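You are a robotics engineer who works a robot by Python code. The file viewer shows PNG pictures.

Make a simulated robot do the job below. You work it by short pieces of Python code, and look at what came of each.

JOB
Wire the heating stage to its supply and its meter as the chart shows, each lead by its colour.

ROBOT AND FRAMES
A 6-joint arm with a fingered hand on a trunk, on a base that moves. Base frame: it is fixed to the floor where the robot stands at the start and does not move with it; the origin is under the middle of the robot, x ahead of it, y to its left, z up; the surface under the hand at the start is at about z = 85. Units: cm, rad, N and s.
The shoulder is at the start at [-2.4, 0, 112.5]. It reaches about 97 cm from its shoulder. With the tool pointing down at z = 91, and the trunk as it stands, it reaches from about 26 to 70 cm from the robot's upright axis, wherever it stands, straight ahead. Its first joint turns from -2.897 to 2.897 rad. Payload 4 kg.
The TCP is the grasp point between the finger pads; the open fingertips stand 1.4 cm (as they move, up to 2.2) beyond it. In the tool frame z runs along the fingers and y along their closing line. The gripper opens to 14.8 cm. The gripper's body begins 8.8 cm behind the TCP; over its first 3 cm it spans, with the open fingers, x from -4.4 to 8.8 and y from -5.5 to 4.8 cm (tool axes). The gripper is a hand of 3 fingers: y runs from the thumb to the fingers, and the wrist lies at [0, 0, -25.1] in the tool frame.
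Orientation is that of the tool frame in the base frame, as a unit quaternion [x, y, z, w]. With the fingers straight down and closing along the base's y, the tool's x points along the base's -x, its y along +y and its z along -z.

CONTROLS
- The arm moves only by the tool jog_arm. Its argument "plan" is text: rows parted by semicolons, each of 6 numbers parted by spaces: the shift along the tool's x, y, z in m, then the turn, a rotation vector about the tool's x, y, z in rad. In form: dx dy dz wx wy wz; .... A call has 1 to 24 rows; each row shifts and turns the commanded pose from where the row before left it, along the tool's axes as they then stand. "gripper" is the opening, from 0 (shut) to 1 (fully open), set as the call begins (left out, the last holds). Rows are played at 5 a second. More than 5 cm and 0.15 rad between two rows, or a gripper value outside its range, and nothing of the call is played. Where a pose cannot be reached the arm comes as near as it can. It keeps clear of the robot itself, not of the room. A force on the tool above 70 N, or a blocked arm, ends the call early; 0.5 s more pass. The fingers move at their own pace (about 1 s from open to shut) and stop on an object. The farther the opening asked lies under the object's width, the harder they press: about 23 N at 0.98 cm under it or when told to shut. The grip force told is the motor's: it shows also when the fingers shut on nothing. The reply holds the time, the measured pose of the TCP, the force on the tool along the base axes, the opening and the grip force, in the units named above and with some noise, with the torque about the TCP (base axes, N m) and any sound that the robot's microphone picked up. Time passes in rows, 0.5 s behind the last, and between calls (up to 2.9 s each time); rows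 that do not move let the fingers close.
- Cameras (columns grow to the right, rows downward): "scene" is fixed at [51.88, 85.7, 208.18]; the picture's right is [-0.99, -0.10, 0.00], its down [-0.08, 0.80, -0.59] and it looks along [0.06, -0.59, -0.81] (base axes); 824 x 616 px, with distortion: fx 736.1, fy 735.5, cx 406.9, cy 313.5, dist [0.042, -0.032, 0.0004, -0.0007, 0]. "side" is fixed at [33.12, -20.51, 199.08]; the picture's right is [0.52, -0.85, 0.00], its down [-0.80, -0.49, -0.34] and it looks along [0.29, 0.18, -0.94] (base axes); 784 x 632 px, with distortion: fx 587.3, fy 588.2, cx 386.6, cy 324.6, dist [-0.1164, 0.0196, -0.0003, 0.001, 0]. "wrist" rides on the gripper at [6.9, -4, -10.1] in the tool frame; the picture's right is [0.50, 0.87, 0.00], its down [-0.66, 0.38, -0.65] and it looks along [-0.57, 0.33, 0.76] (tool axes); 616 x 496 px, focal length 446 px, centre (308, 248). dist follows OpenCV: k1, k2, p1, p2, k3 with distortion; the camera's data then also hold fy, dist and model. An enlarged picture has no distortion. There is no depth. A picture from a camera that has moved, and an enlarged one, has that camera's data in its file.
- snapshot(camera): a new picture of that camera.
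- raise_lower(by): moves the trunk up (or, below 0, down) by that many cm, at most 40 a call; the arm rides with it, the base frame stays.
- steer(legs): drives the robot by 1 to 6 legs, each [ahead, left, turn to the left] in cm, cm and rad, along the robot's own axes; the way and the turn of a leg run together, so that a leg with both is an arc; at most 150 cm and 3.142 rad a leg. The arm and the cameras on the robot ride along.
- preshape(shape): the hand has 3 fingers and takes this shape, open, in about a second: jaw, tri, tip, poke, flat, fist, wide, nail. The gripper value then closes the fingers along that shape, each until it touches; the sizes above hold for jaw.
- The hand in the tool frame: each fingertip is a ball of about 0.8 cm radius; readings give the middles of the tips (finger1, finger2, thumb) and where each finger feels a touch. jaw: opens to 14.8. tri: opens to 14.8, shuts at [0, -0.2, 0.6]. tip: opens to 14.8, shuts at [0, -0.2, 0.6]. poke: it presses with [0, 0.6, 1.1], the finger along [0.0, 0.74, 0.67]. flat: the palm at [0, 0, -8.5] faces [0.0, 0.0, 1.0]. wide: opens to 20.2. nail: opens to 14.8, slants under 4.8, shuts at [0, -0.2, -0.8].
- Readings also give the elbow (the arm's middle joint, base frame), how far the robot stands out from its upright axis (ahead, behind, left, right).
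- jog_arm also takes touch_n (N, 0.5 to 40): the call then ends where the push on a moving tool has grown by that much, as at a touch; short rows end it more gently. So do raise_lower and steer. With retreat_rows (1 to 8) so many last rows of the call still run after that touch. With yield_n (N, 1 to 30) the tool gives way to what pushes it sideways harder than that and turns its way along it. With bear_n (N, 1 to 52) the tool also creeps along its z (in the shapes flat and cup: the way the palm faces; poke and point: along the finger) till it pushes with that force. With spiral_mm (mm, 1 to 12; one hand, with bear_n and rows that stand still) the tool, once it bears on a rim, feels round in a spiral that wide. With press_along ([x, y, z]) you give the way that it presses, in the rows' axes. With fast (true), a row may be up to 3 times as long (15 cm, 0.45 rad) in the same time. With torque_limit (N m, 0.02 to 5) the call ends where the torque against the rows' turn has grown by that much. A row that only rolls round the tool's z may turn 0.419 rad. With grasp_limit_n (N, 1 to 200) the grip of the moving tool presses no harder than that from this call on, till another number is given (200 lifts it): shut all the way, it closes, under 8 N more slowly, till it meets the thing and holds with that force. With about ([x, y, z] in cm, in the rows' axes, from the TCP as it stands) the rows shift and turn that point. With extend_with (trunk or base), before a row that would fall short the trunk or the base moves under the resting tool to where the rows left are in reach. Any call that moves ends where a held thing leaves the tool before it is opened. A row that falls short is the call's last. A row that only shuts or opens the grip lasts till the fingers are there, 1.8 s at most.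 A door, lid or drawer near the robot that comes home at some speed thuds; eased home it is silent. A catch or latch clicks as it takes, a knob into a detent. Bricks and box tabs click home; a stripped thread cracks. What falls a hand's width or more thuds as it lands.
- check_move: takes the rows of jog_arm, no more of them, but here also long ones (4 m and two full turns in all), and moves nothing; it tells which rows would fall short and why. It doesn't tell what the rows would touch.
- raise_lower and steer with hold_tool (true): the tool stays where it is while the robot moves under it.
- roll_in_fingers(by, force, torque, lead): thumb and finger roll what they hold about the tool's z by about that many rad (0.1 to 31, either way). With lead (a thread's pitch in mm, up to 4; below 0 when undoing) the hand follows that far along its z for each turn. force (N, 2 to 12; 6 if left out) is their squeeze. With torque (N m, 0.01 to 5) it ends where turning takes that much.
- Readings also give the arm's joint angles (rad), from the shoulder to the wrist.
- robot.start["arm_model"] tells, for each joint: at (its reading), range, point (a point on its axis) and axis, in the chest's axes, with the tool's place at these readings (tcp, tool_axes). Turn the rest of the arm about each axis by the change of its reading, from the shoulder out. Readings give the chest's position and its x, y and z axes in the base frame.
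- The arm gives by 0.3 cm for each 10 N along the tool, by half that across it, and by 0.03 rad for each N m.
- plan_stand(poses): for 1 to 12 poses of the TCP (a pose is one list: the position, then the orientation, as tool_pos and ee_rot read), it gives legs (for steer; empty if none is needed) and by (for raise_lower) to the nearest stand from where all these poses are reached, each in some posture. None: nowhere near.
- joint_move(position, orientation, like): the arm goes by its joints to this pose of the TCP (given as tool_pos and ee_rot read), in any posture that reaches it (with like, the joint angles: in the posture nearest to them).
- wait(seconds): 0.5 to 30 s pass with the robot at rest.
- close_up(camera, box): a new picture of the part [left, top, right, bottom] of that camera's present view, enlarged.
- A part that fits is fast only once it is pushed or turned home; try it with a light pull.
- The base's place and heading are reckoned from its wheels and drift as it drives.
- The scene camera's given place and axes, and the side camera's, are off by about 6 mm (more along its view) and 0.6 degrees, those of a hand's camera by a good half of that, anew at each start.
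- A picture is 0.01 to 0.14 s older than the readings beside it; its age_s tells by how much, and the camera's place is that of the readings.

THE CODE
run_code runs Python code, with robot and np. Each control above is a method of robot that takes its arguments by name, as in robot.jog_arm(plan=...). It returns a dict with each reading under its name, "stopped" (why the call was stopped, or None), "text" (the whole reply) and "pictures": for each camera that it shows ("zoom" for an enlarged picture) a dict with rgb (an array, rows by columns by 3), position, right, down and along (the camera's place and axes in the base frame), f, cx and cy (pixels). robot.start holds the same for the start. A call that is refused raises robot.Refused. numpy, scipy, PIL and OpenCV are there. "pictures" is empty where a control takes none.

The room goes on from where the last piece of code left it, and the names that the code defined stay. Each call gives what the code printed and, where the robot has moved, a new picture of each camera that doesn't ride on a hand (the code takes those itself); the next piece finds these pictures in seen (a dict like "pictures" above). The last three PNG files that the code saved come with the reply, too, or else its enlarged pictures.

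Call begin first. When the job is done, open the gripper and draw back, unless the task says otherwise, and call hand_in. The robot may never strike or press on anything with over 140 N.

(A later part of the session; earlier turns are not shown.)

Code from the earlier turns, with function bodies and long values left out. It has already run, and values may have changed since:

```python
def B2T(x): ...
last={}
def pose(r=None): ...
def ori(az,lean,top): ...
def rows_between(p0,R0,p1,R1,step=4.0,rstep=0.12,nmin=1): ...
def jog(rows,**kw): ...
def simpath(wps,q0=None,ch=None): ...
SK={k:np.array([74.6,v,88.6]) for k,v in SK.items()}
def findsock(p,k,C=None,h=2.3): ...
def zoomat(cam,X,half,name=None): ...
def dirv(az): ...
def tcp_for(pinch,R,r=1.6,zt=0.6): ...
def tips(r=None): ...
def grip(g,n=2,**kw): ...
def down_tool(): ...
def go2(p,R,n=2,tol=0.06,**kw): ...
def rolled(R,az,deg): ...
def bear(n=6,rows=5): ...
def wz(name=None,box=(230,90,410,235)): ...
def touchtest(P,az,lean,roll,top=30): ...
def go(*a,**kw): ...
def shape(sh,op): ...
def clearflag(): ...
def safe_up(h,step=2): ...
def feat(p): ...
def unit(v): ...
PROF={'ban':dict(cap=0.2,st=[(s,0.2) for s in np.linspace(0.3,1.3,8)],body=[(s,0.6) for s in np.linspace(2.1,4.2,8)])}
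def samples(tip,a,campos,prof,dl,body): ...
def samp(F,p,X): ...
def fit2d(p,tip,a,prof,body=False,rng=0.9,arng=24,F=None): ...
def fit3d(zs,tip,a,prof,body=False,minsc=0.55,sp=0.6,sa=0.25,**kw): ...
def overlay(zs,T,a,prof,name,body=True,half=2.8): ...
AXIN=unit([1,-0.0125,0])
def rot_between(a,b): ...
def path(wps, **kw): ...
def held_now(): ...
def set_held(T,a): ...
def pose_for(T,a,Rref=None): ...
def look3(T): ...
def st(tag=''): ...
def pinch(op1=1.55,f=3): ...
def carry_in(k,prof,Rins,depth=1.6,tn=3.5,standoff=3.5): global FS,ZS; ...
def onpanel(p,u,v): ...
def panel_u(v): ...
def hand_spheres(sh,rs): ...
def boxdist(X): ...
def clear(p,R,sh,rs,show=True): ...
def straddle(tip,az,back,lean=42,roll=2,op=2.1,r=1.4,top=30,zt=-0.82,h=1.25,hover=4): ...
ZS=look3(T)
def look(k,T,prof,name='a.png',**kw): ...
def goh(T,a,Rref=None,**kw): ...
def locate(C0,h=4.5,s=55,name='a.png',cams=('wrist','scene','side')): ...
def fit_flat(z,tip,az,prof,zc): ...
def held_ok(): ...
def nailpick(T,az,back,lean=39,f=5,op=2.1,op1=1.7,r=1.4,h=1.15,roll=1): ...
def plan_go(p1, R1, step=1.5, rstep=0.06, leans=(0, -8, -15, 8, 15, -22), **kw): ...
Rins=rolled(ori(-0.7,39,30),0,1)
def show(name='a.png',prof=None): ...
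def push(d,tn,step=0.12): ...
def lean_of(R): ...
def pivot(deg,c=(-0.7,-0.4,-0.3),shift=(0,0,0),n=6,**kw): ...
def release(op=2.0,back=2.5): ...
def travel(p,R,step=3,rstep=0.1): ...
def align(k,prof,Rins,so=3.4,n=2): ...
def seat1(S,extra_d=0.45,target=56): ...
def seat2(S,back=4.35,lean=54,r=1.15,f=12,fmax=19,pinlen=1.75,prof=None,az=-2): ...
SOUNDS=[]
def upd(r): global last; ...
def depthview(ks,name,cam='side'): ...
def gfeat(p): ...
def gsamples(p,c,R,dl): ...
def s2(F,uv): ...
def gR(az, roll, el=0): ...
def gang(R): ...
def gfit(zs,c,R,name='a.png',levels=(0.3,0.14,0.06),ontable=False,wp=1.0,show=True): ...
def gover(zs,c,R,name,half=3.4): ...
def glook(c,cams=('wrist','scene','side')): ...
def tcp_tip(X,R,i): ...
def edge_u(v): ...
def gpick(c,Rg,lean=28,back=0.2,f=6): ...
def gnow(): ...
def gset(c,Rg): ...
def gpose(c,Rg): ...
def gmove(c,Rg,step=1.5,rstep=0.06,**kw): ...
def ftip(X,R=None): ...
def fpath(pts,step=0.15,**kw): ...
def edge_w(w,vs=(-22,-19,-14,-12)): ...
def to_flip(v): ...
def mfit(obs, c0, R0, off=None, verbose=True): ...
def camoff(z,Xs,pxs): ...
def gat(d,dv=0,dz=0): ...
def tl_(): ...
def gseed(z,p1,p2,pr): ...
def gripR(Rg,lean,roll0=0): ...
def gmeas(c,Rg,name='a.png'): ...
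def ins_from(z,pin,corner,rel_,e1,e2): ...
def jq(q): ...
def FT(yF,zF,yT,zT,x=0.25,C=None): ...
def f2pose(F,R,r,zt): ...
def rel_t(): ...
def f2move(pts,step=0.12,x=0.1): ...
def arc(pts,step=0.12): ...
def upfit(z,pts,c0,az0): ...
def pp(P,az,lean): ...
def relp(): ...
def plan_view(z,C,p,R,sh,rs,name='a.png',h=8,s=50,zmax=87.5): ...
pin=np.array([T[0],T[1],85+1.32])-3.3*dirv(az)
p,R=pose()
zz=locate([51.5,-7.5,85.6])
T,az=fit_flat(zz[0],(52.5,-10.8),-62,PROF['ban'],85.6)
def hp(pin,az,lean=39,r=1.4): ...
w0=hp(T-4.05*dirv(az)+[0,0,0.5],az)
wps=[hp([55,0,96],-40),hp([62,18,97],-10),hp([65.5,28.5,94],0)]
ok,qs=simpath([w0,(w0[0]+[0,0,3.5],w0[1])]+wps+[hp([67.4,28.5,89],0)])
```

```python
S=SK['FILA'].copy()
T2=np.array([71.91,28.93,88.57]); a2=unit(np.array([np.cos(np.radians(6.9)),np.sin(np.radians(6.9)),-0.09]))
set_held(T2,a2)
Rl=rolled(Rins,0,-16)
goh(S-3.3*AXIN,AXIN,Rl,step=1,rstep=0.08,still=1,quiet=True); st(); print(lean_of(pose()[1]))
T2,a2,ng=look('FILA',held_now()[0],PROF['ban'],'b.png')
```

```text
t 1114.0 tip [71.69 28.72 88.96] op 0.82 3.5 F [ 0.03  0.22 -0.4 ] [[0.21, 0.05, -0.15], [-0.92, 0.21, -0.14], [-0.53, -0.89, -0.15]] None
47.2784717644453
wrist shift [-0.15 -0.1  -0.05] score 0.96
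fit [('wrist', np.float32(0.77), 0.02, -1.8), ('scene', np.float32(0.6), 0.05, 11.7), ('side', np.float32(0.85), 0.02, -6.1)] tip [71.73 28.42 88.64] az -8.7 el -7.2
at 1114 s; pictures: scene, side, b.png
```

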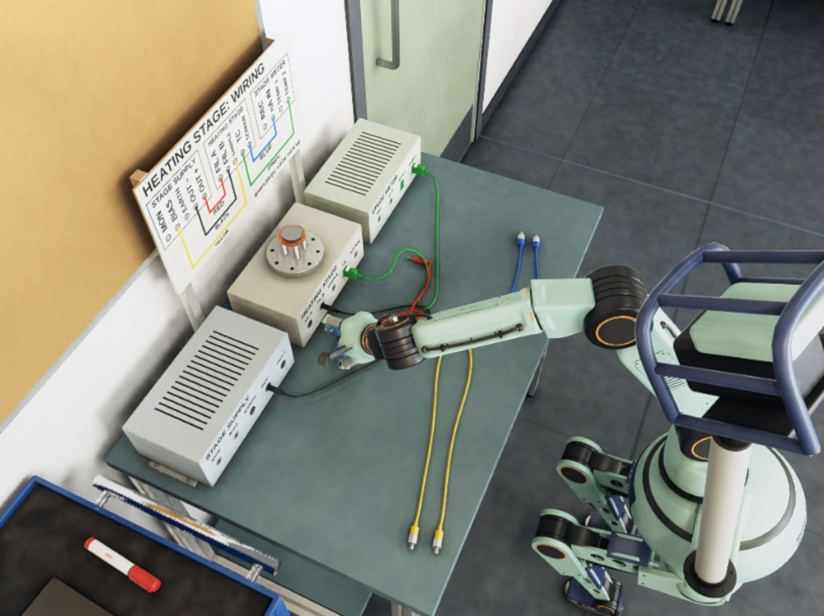

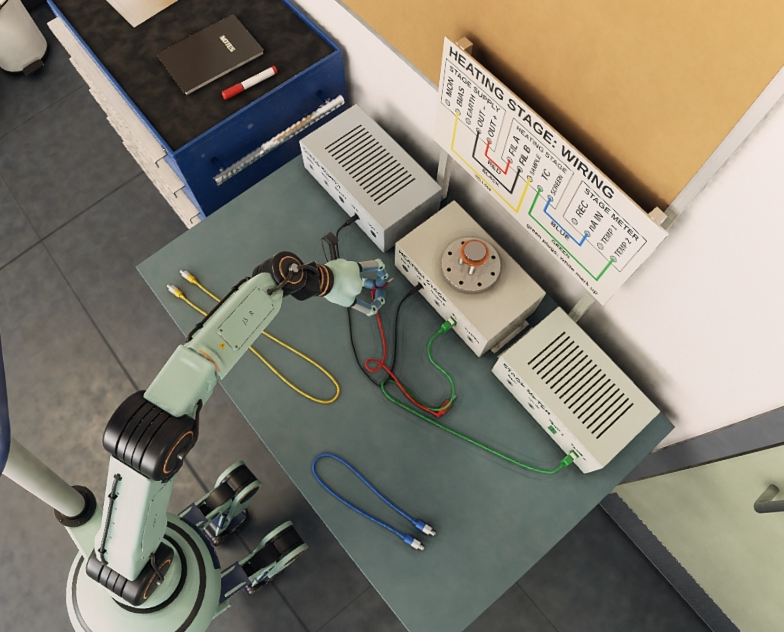

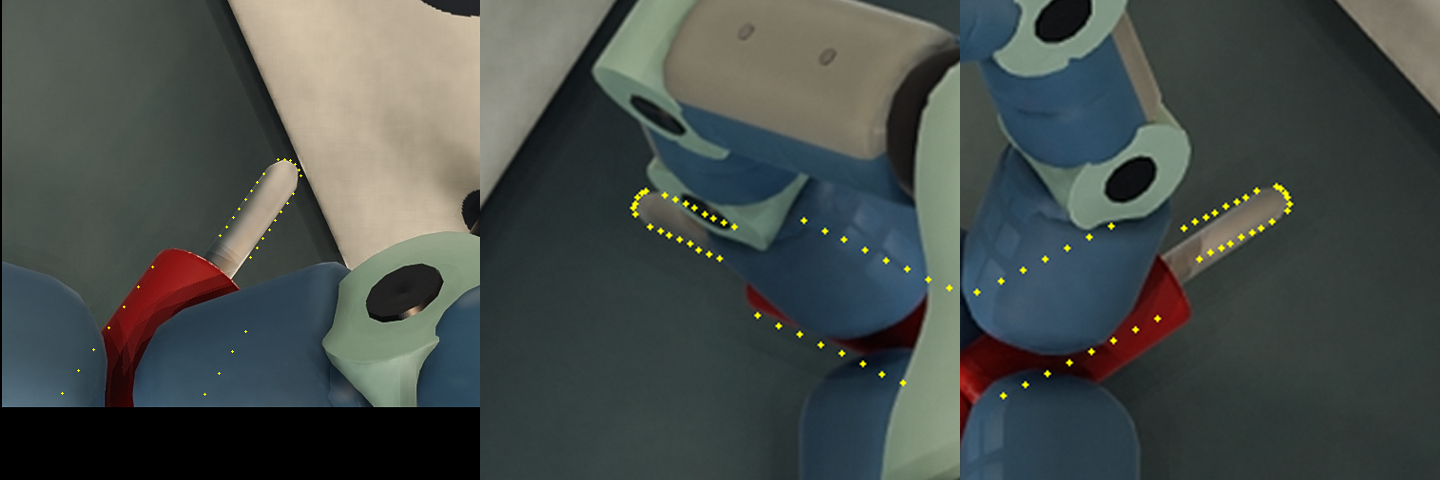

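```python
def look(k,T,prof,name='a.png',use=(0,1,2),a=None,**kw):
    zs=look3(T); w=zoomat('wrist',SK[k],3.5); f=findsock(w,k,h=1.9)
    if f and f[1]>0.7:
        v=unit(SK[k]-w['position']); d=SK[k]-f[2]; d-=v*(d@v); zs[0]['position']=zs[0]['position']+d
        print('wrist shift',d,'score %.2f'%f[1])
    else: print('socket not seen by wrist',f and f[1])
    for z in zs[1:]:
        f=findsock(z,k,h=1.7)
        if f and f[1]>0.8:
            v=unit(SK[k]-z['position']); d=SK[k]-f[2]; d-=v*(d@v); z['position']=z['position']+d
    global ZS; ZS=zs
    T2,a2,n,fs=fit3d([zs[i] for i in use],T,held_now()[1] if a is None else a,prof,**kw); overlay(zs,T2,a2,prof,name); return T2,a2,n
T2,a2,ng=look('FILA',T2,PROF['ban'],'b.png',use=(0,2))
```

```text
wrist shift [-0.15 -0.1  -0.05] score 0.96
fit [('wrist', np.float32(0.77), 0.0, -0.0), ('side', np.float32(0.86), 0.01, 0.0)] tip [71.74 28.44 88.64] az -2.4 el -4.6
at 1114 s; pictures: b.png
```

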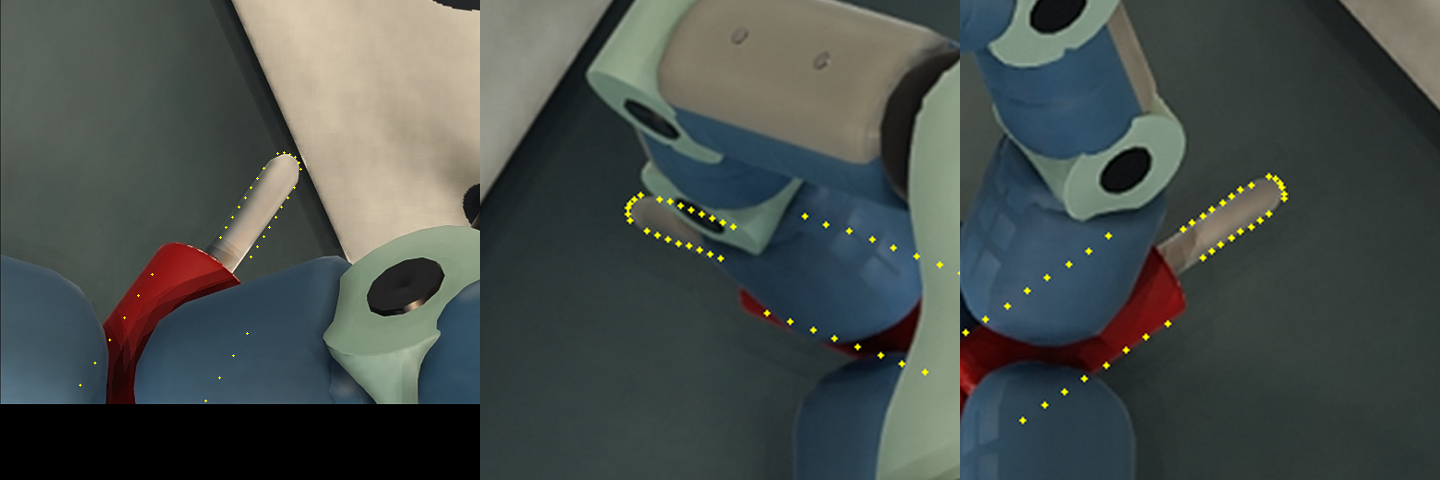

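```python
def dirae(az,el): return np.array([np.cos(np.radians(el))*np.cos(np.radians(az)),np.cos(np.radians(el))*np.sin(np.radians(az)),np.sin(np.radians(el))])
set_held(T2,dirae(-2.4,-6.0))
goh(S-0.9*AXIN,AXIN,rolled(Rins,0,-4),step=0.8,rstep=0.07,still=1,quiet=True); print(held_now()[0]-S)
goh(S-0.45*AXIN,AXIN,step=0.2,rstep=0.05,still=1,quiet=True); print(held_now()[0]-S); st(); print(lean_of(pose()[1]))
Z=show('a.png')
```

```text
[-1.1  -0.13 -0.09]
[-0.27 -0.02 -0.  ]
 t 1116.6 tip [74.64 28.46 88.82] op 0.78 3.0 F [0.09 0.03 0.4 ] [[0.09, 0.06, -0.26], [-0.92, 0.15, -0.26], [-0.53, -0.9, -0.15]] None
50.20576793944533
at 1117 s; pictures: scene, side, a.png
```

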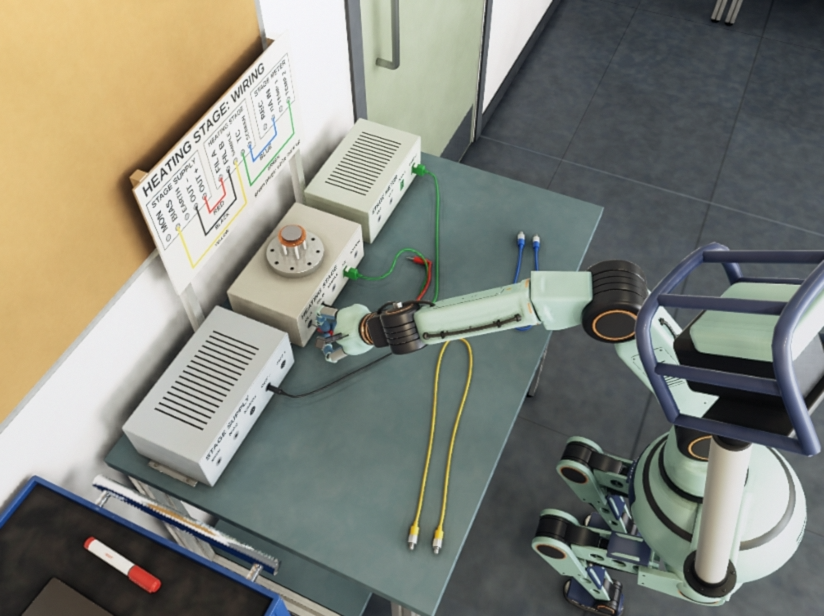

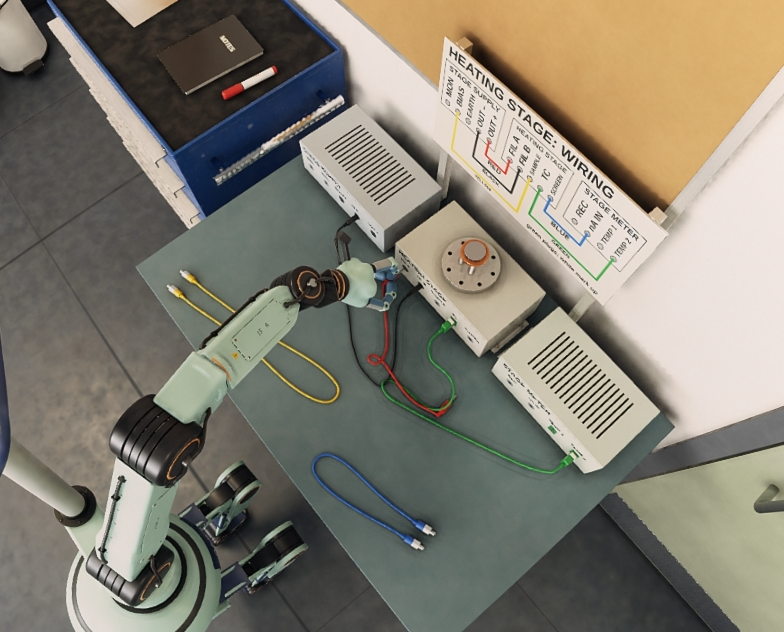

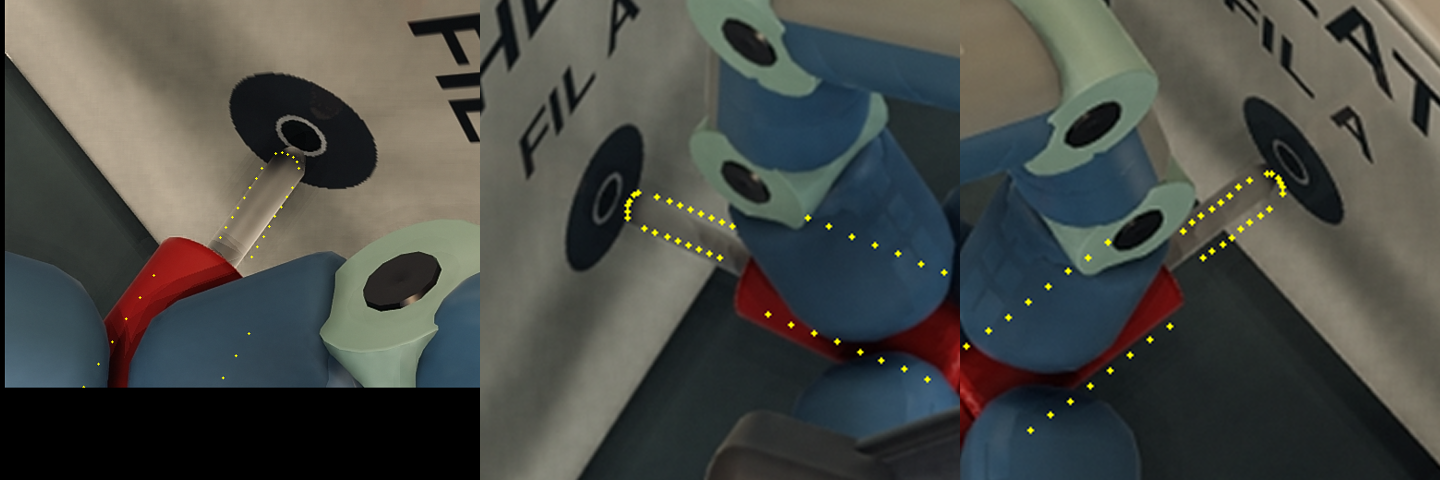

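```python
push(1.1,3); print(held_now()[0]-S); Z=show('a.png')
```

```text
push t 1119.4 tip [75.66 28.54 88.97] op 0.72 4.6 F [-0.13  0.06 -0.2 ] [[0.12, 0.07, -0.26], [-0.88, 0.12, -0.23], [-0.46, -0.91, -0.2]] stopped in row 10: the force on the tool changed by as much as was asked; the commanded pose now lies on the row's line, as far along as the tool got
[0.76 0.05 0.15]
at 1119 s; pictures: scene, side, a.png
```

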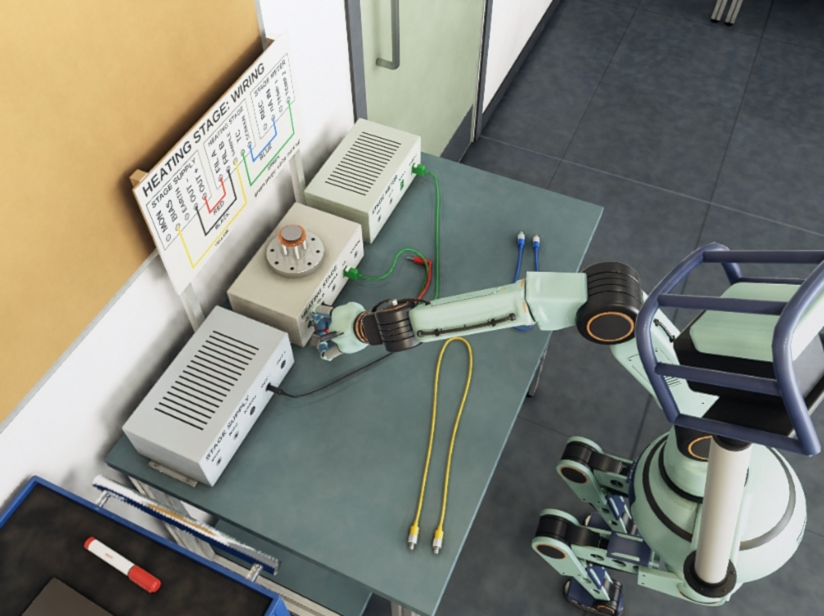

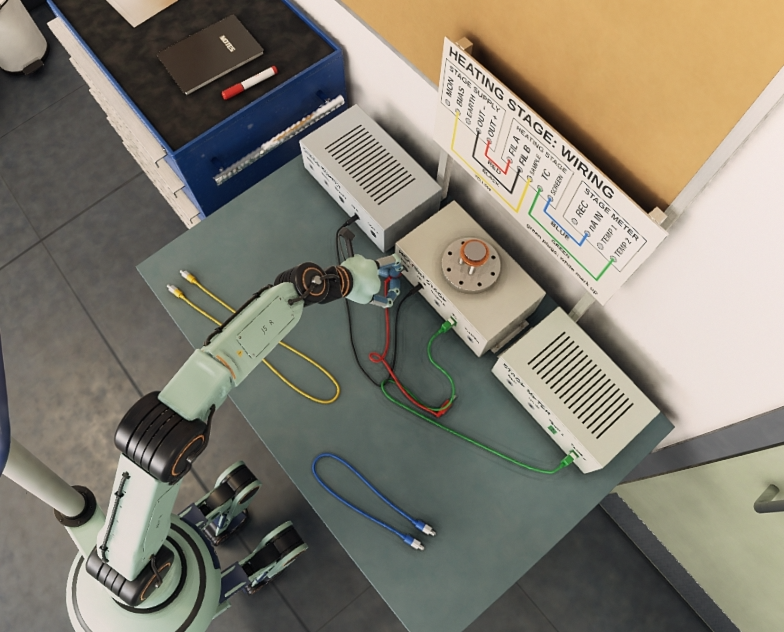

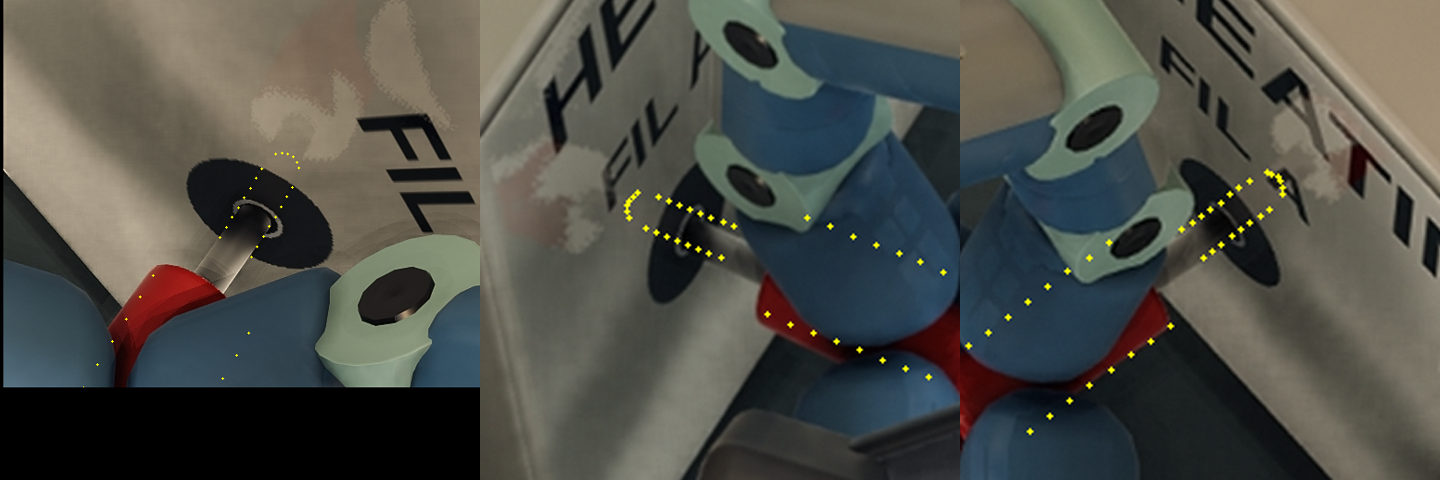

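```python
p,R=pose(); e=held_now()[0]-S; e-=AXIN*(e@AXIN)
r=jog(rows_between(p,R,p+0.6*AXIN-0.6*e,R,0.08),touch_n=8); st('deeper')
pivot(56-lean_of(pose()[1]),n=5); st('pivoted'); print(last['fingertips']); clear(*pose(),'nail',1.6)
set_held(S+0.7*AXIN,AXIN); Z=show('a.png'); print(tips()-S)
```

```text
deeper t 1121.4 tip [75.92 28.59 88.81] op 0.85 4.9 F [-3.26 -0.67  0.3 ] [[-0.09, 0.07, -0.41], [-0.87, 0.18, -0.22], [-0.45, -0.83, -0.18]] None
pivot True [-0.31  0.35  0.    1.49 -1.3   0.44  2.5 ] lean 55.925509981187275
pivoted t 1122.7 tip [75.93 28.58 89.16] op 0.84 4.9 F [-3.1   0.12 -0.1 ] [[0.02, 0.09, -0.29], [-0.96, 0.24, -0.23], [-0.54, -0.76, -0.29]] None
[[0.63, 0.23, -1.01], [-1.12, 0.77, -0.77], [0.01, -1.33, -0.8]]
clear box 0.49 f10 table 2.37 th0
[[-2.81  0.5   1.36]
 [-3.51 -0.78  0.22]
 [-3.22  1.58  0.12]]
at 1123 s; pictures: scene, side, a.png
```

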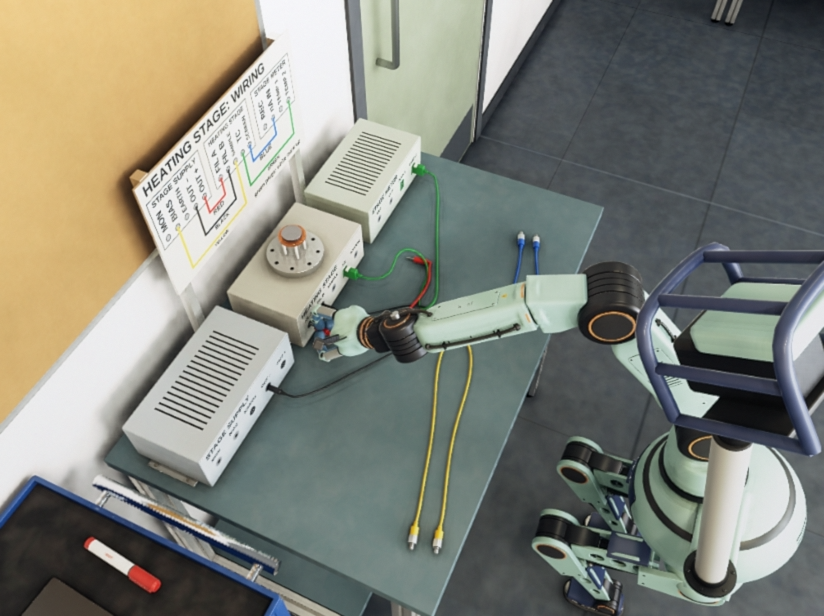

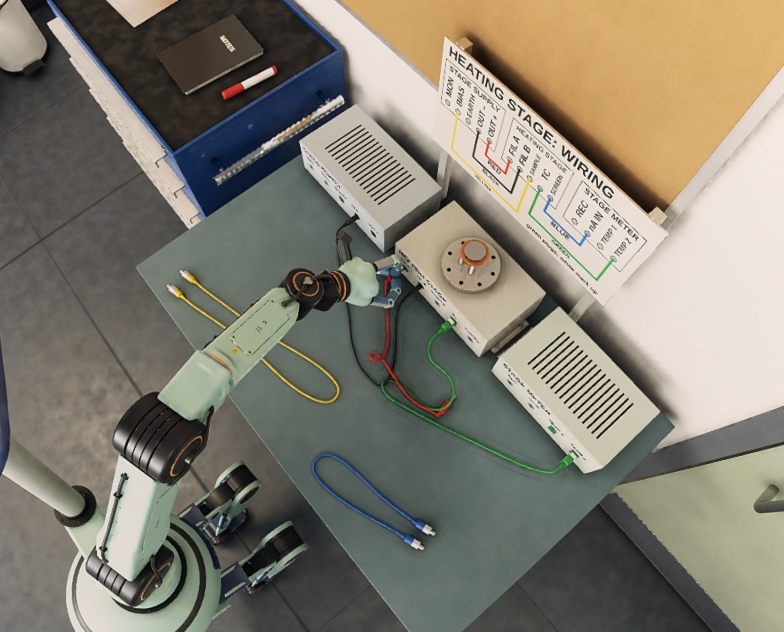

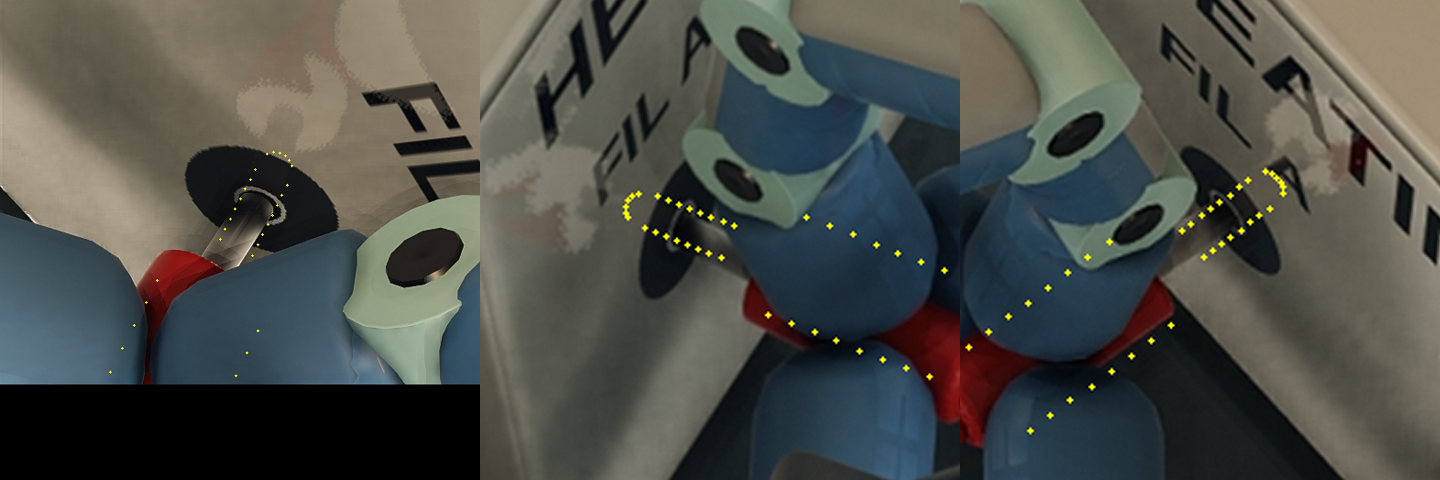

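```python
p,R=pose(); jog(rows_between(p,R,p+[0.05,-0.15,-0.25],R,0.1))
grip(0,4,grasp_limit_n=11); print(tips()-S)
p,R=pose(); r=jog(rows_between(p,R,p+0.65*AXIN,R,0.08)+[np.zeros(6)]*2,touch_n=10); st('deeper'); print(tips()-S)
set_held(S+1.0*AXIN,AXIN); Z=show('a.png')
```

```text
grip 0.75 11.6 [[0.63, 0.23, -1.01], [-1.12, 0.77, -0.77], [0.01, -1.33, -0.8]] F [-3.16  0.05  1.74] ['touch: [[0.09, 0.08, -0.28], [-0.91, 0.22, -0.05], [-0.57, -0.9, -0.15]]']
[[-2.75  0.38  1.33]
 [-3.44 -0.9   0.19]
 [-3.15  1.47  0.1 ]]
deeper t 1127.0 tip [76.24 28.28 88.96] op 0.3 9.3 F [-3.27  1.42  5.46] [None, [-0.12, 0.37, -0.38], [-0.43, -0.78, 0.01]] None
[[-2.14  0.4   1.29]
 [-2.61 -0.7   0.94]
 [-2.47  1.31  0.21]]
at 1127 s; pictures: scene, side, a.png
```

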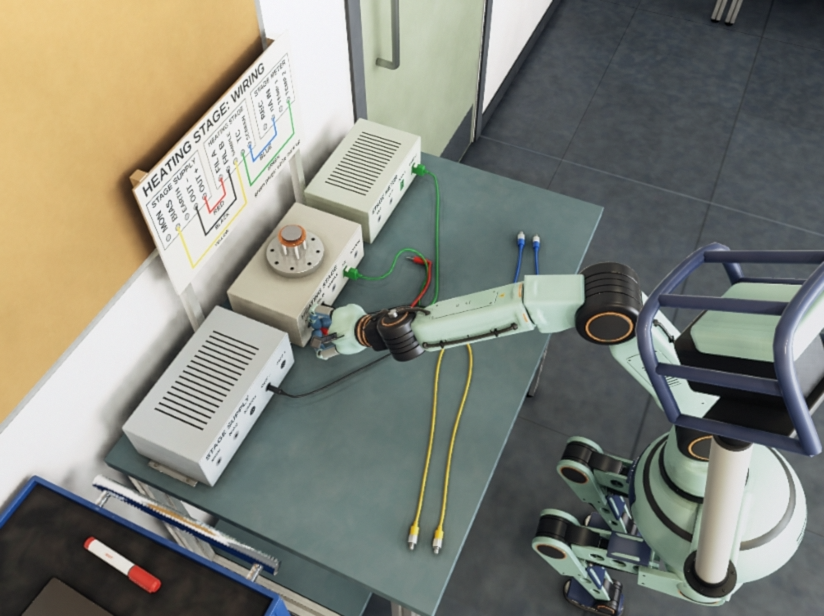

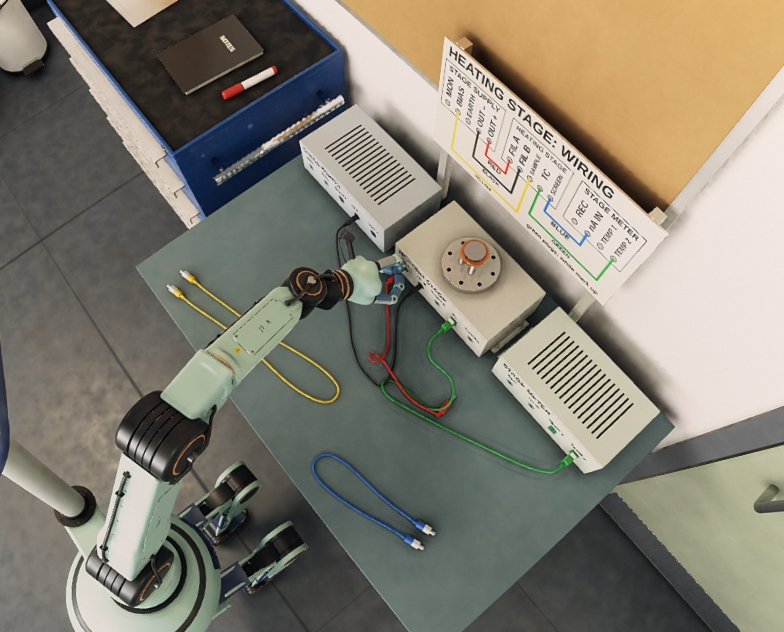

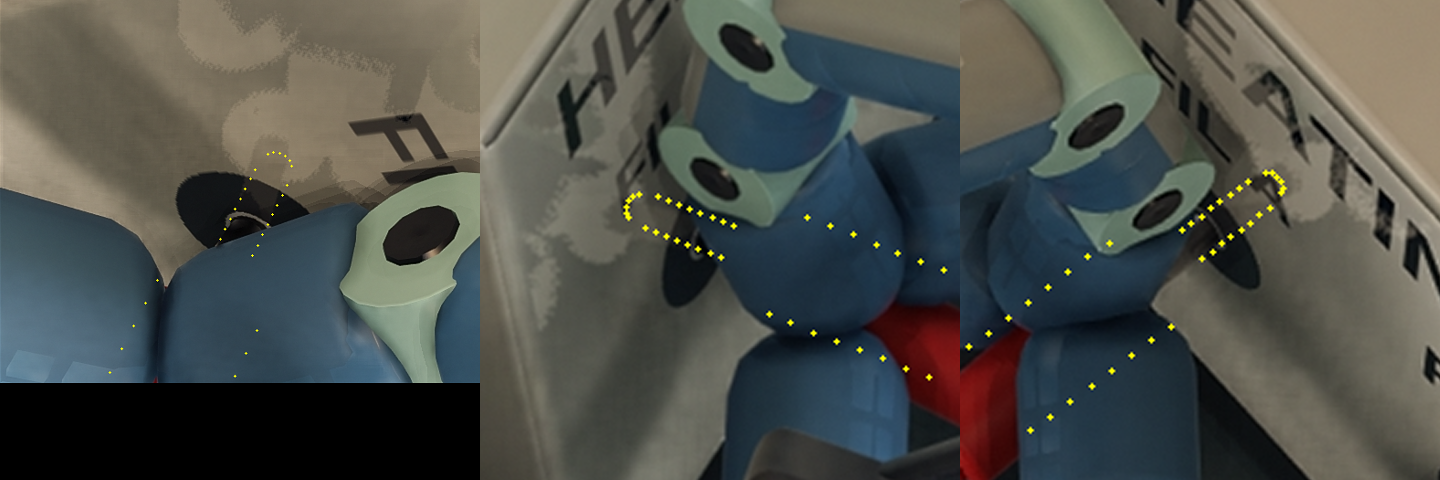

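```python
p,R=pose()
r=jog([np.zeros(6)]*3+rows_between(p,R,p-1.5*AXIN+[0,0,-0.1],R,0.3)+[np.zeros(6)]*2,gripper=1.9/14.8); print(r['stopped'],r['opening'],r.get('touch'),B2T(r['mean force']))
set_held(S+0.6*AXIN,AXIN); Z=show('a.png'); print(tips()-S)
```

```text
None 1.94 None [-0.49  0.35 -0.41]
[[-2.7   0.12  1.67]
 [-4.31 -1.24 -0.32]
 [-4.    1.77 -0.47]]
at 1131 s; pictures: scene, side, a.png
```

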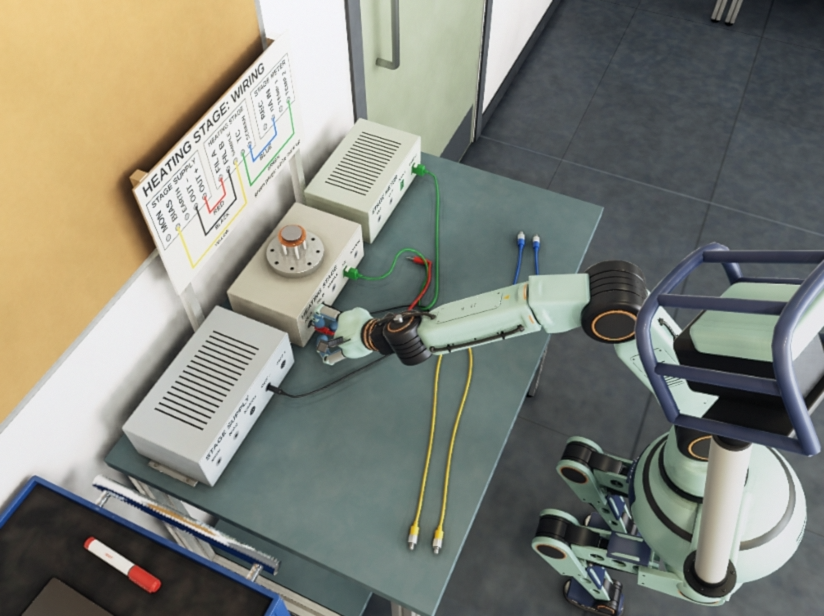

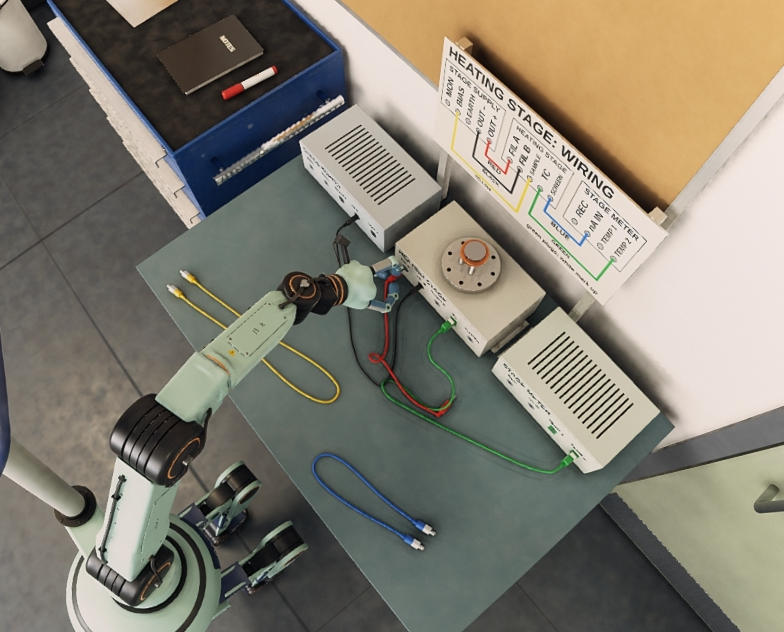

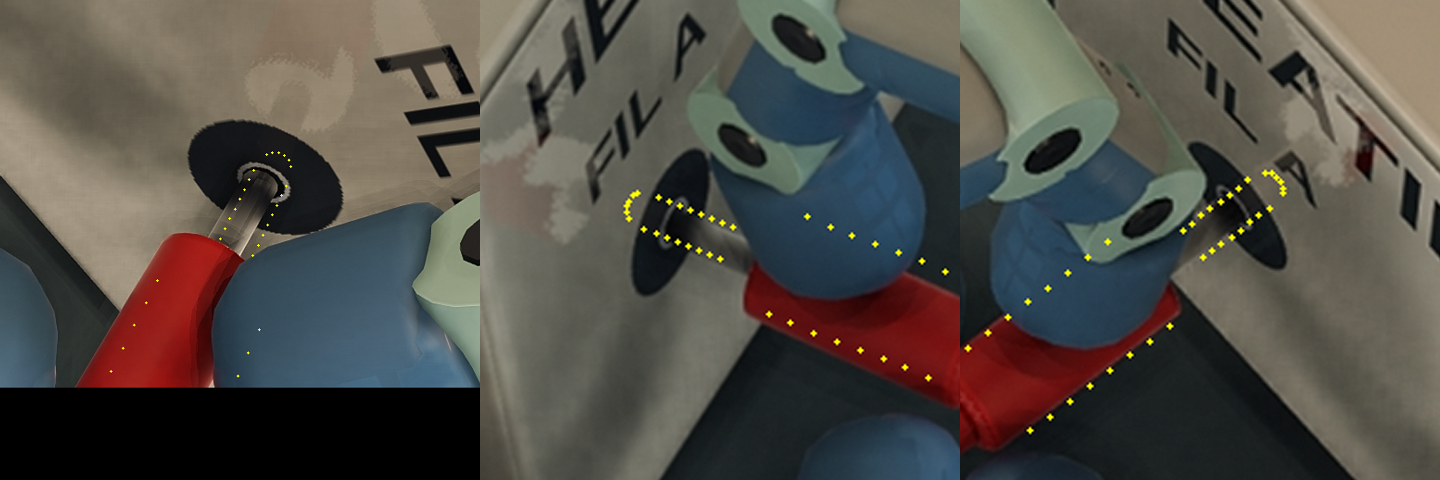

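```python
seat2(S,back=4.45)
depthview(['FILA','FILB','OUT-'],'b.png'); print(SOUNDS[-3:])
```

```text
go2 err [ 0.24 -0.09  0.01] ang 0.002 F [-0.35 -0.85  0.2 ] []
grip 0.87 9.2 [[0.74, 0.43, -1.01], [-1.19, 0.69, -0.76], [0.01, -1.26, -0.77]] F [-0.71 -0.04  0.42] ['touch: [[0.21, 0.1, -0.23], [-0.98, 0.05, -0.25], [-0.37, -0.81, -0.19]]']
[[-3.55 -0.08  1.27]
 [-4.3  -1.24 -0.12]
 [-4.19  1.04 -0.06]]
[0.21 0.05 0.14] [-6.81  0.79  1.38] 0.9 []
[ 0.53 -0.01  0.29] [-7.22  0.98  2.7 ] 0.91 []
[0.83 0.06 0.38] [-10.53   1.25   3.02] 0.95 []
[ 0.97 -0.01  0.36] [-13.08   1.19   3.18] 0.99 []
   >>> 1144.5 heard: snap
[1.32 0.01 0.31] [-11.69   0.56   3.76] 0.99 ['heard: snap']
[1.48 0.02 0.29] [-17.23   0.19   3.2 ] 1.02 []
[1.99 0.07 0.36] [-8.81  1.9   5.16] 1.02 []
[2.25 0.05 0.44] [-13.85   1.11   3.79] 0.94 []
[[-2.04 -0.1   1.49]
 [-2.2  -1.25  0.34]
 [-2.04  1.18  0.33]]
[(954.6, 'heard: snap'), (1065.7, 'heard: snap'), (1144.5, 'heard: snap')]
at 1153 s; pictures: scene, side, a.png, b.png
```

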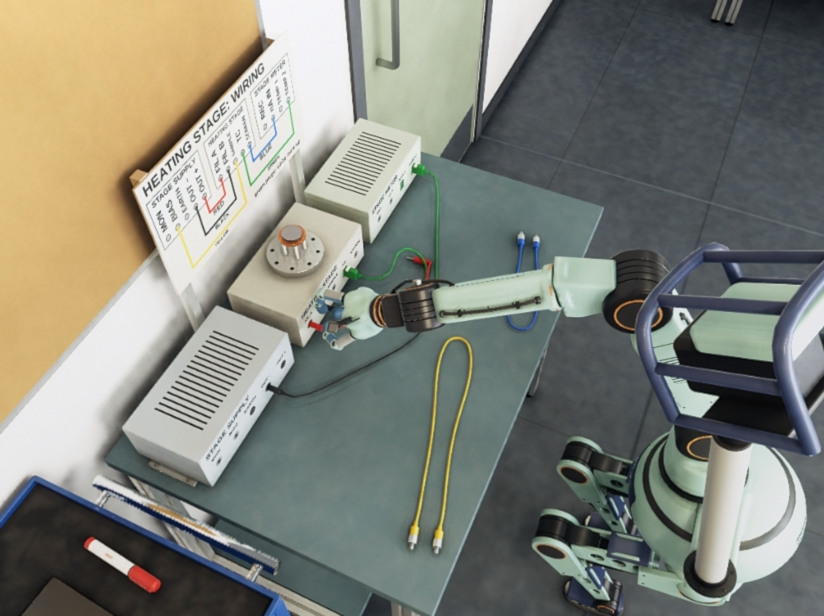

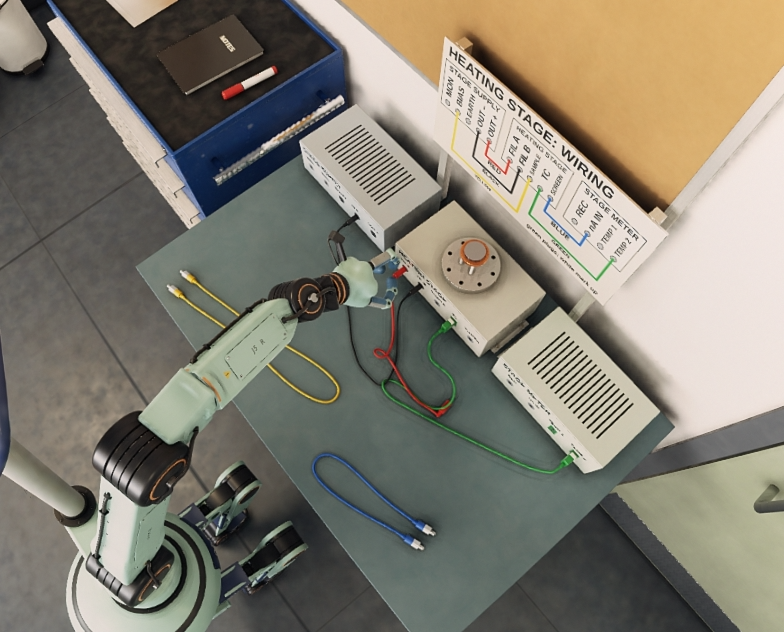

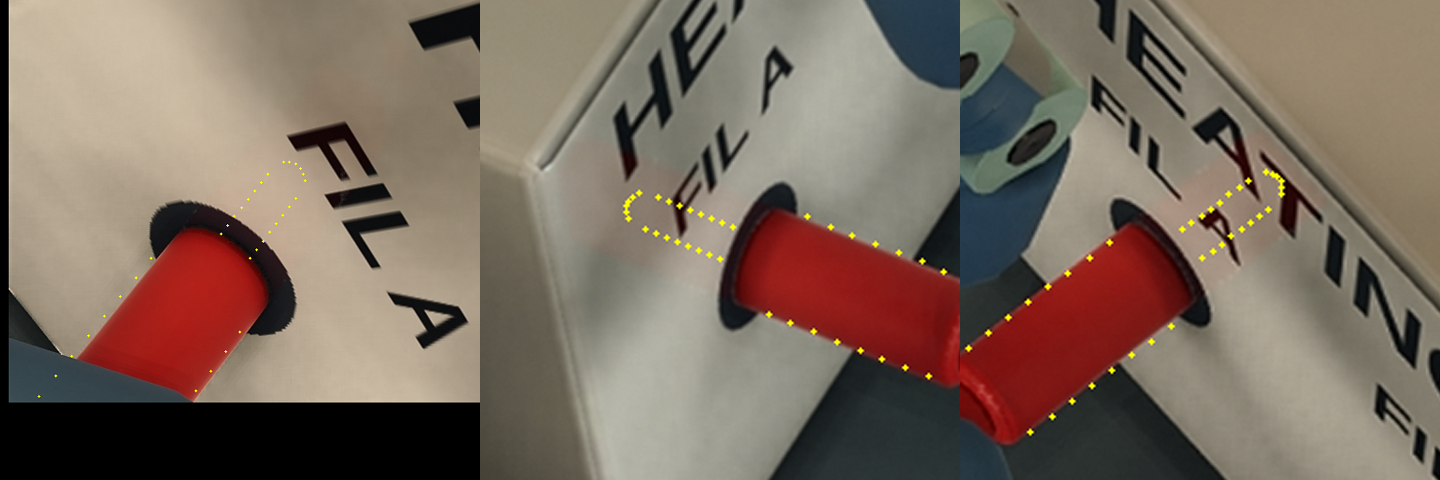

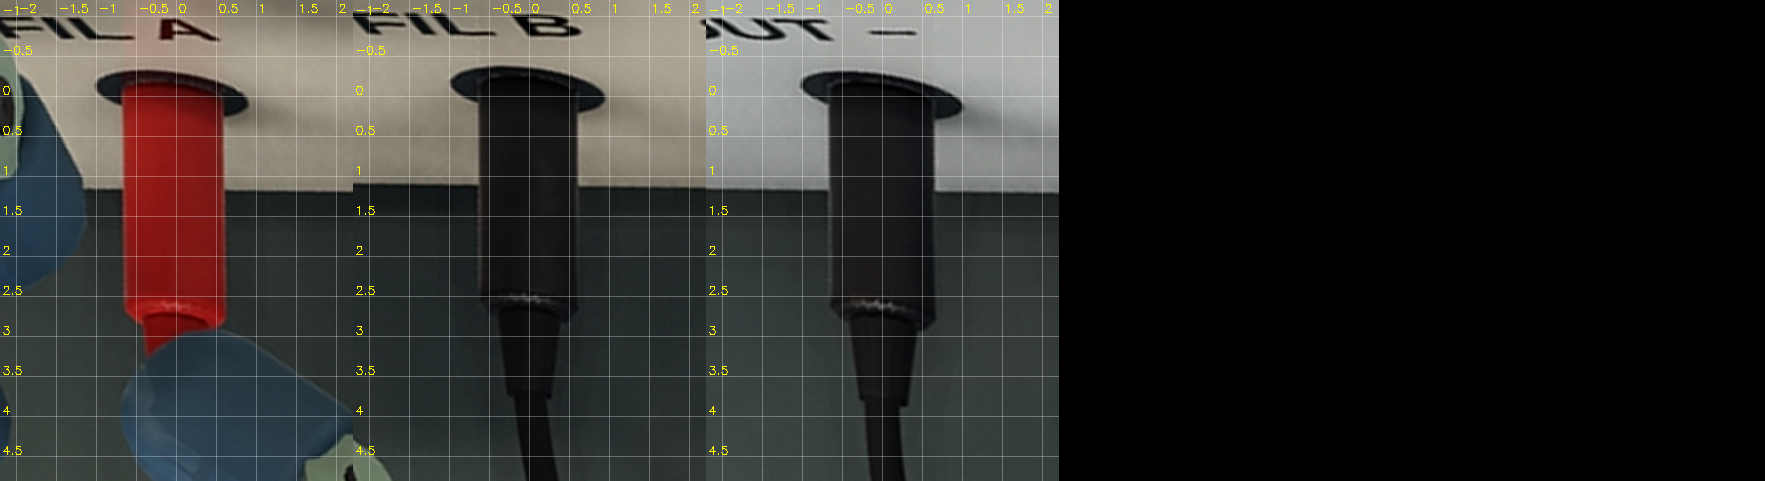

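```python
p,R=pose(); go(p+[-3,2,7],R,step=1.5,quiet=True)
zoomat('side',[63,8,86],16,'a.png'); zoomat('scene',[63,3,86],12,'b.png'); zz=locate([63,1.5,85.6],h=6,s=50,name='c.png',cams=('scene','side'))
```

```text
at 1154 s; pictures: scene, side, a.png, b.png, c.png
```

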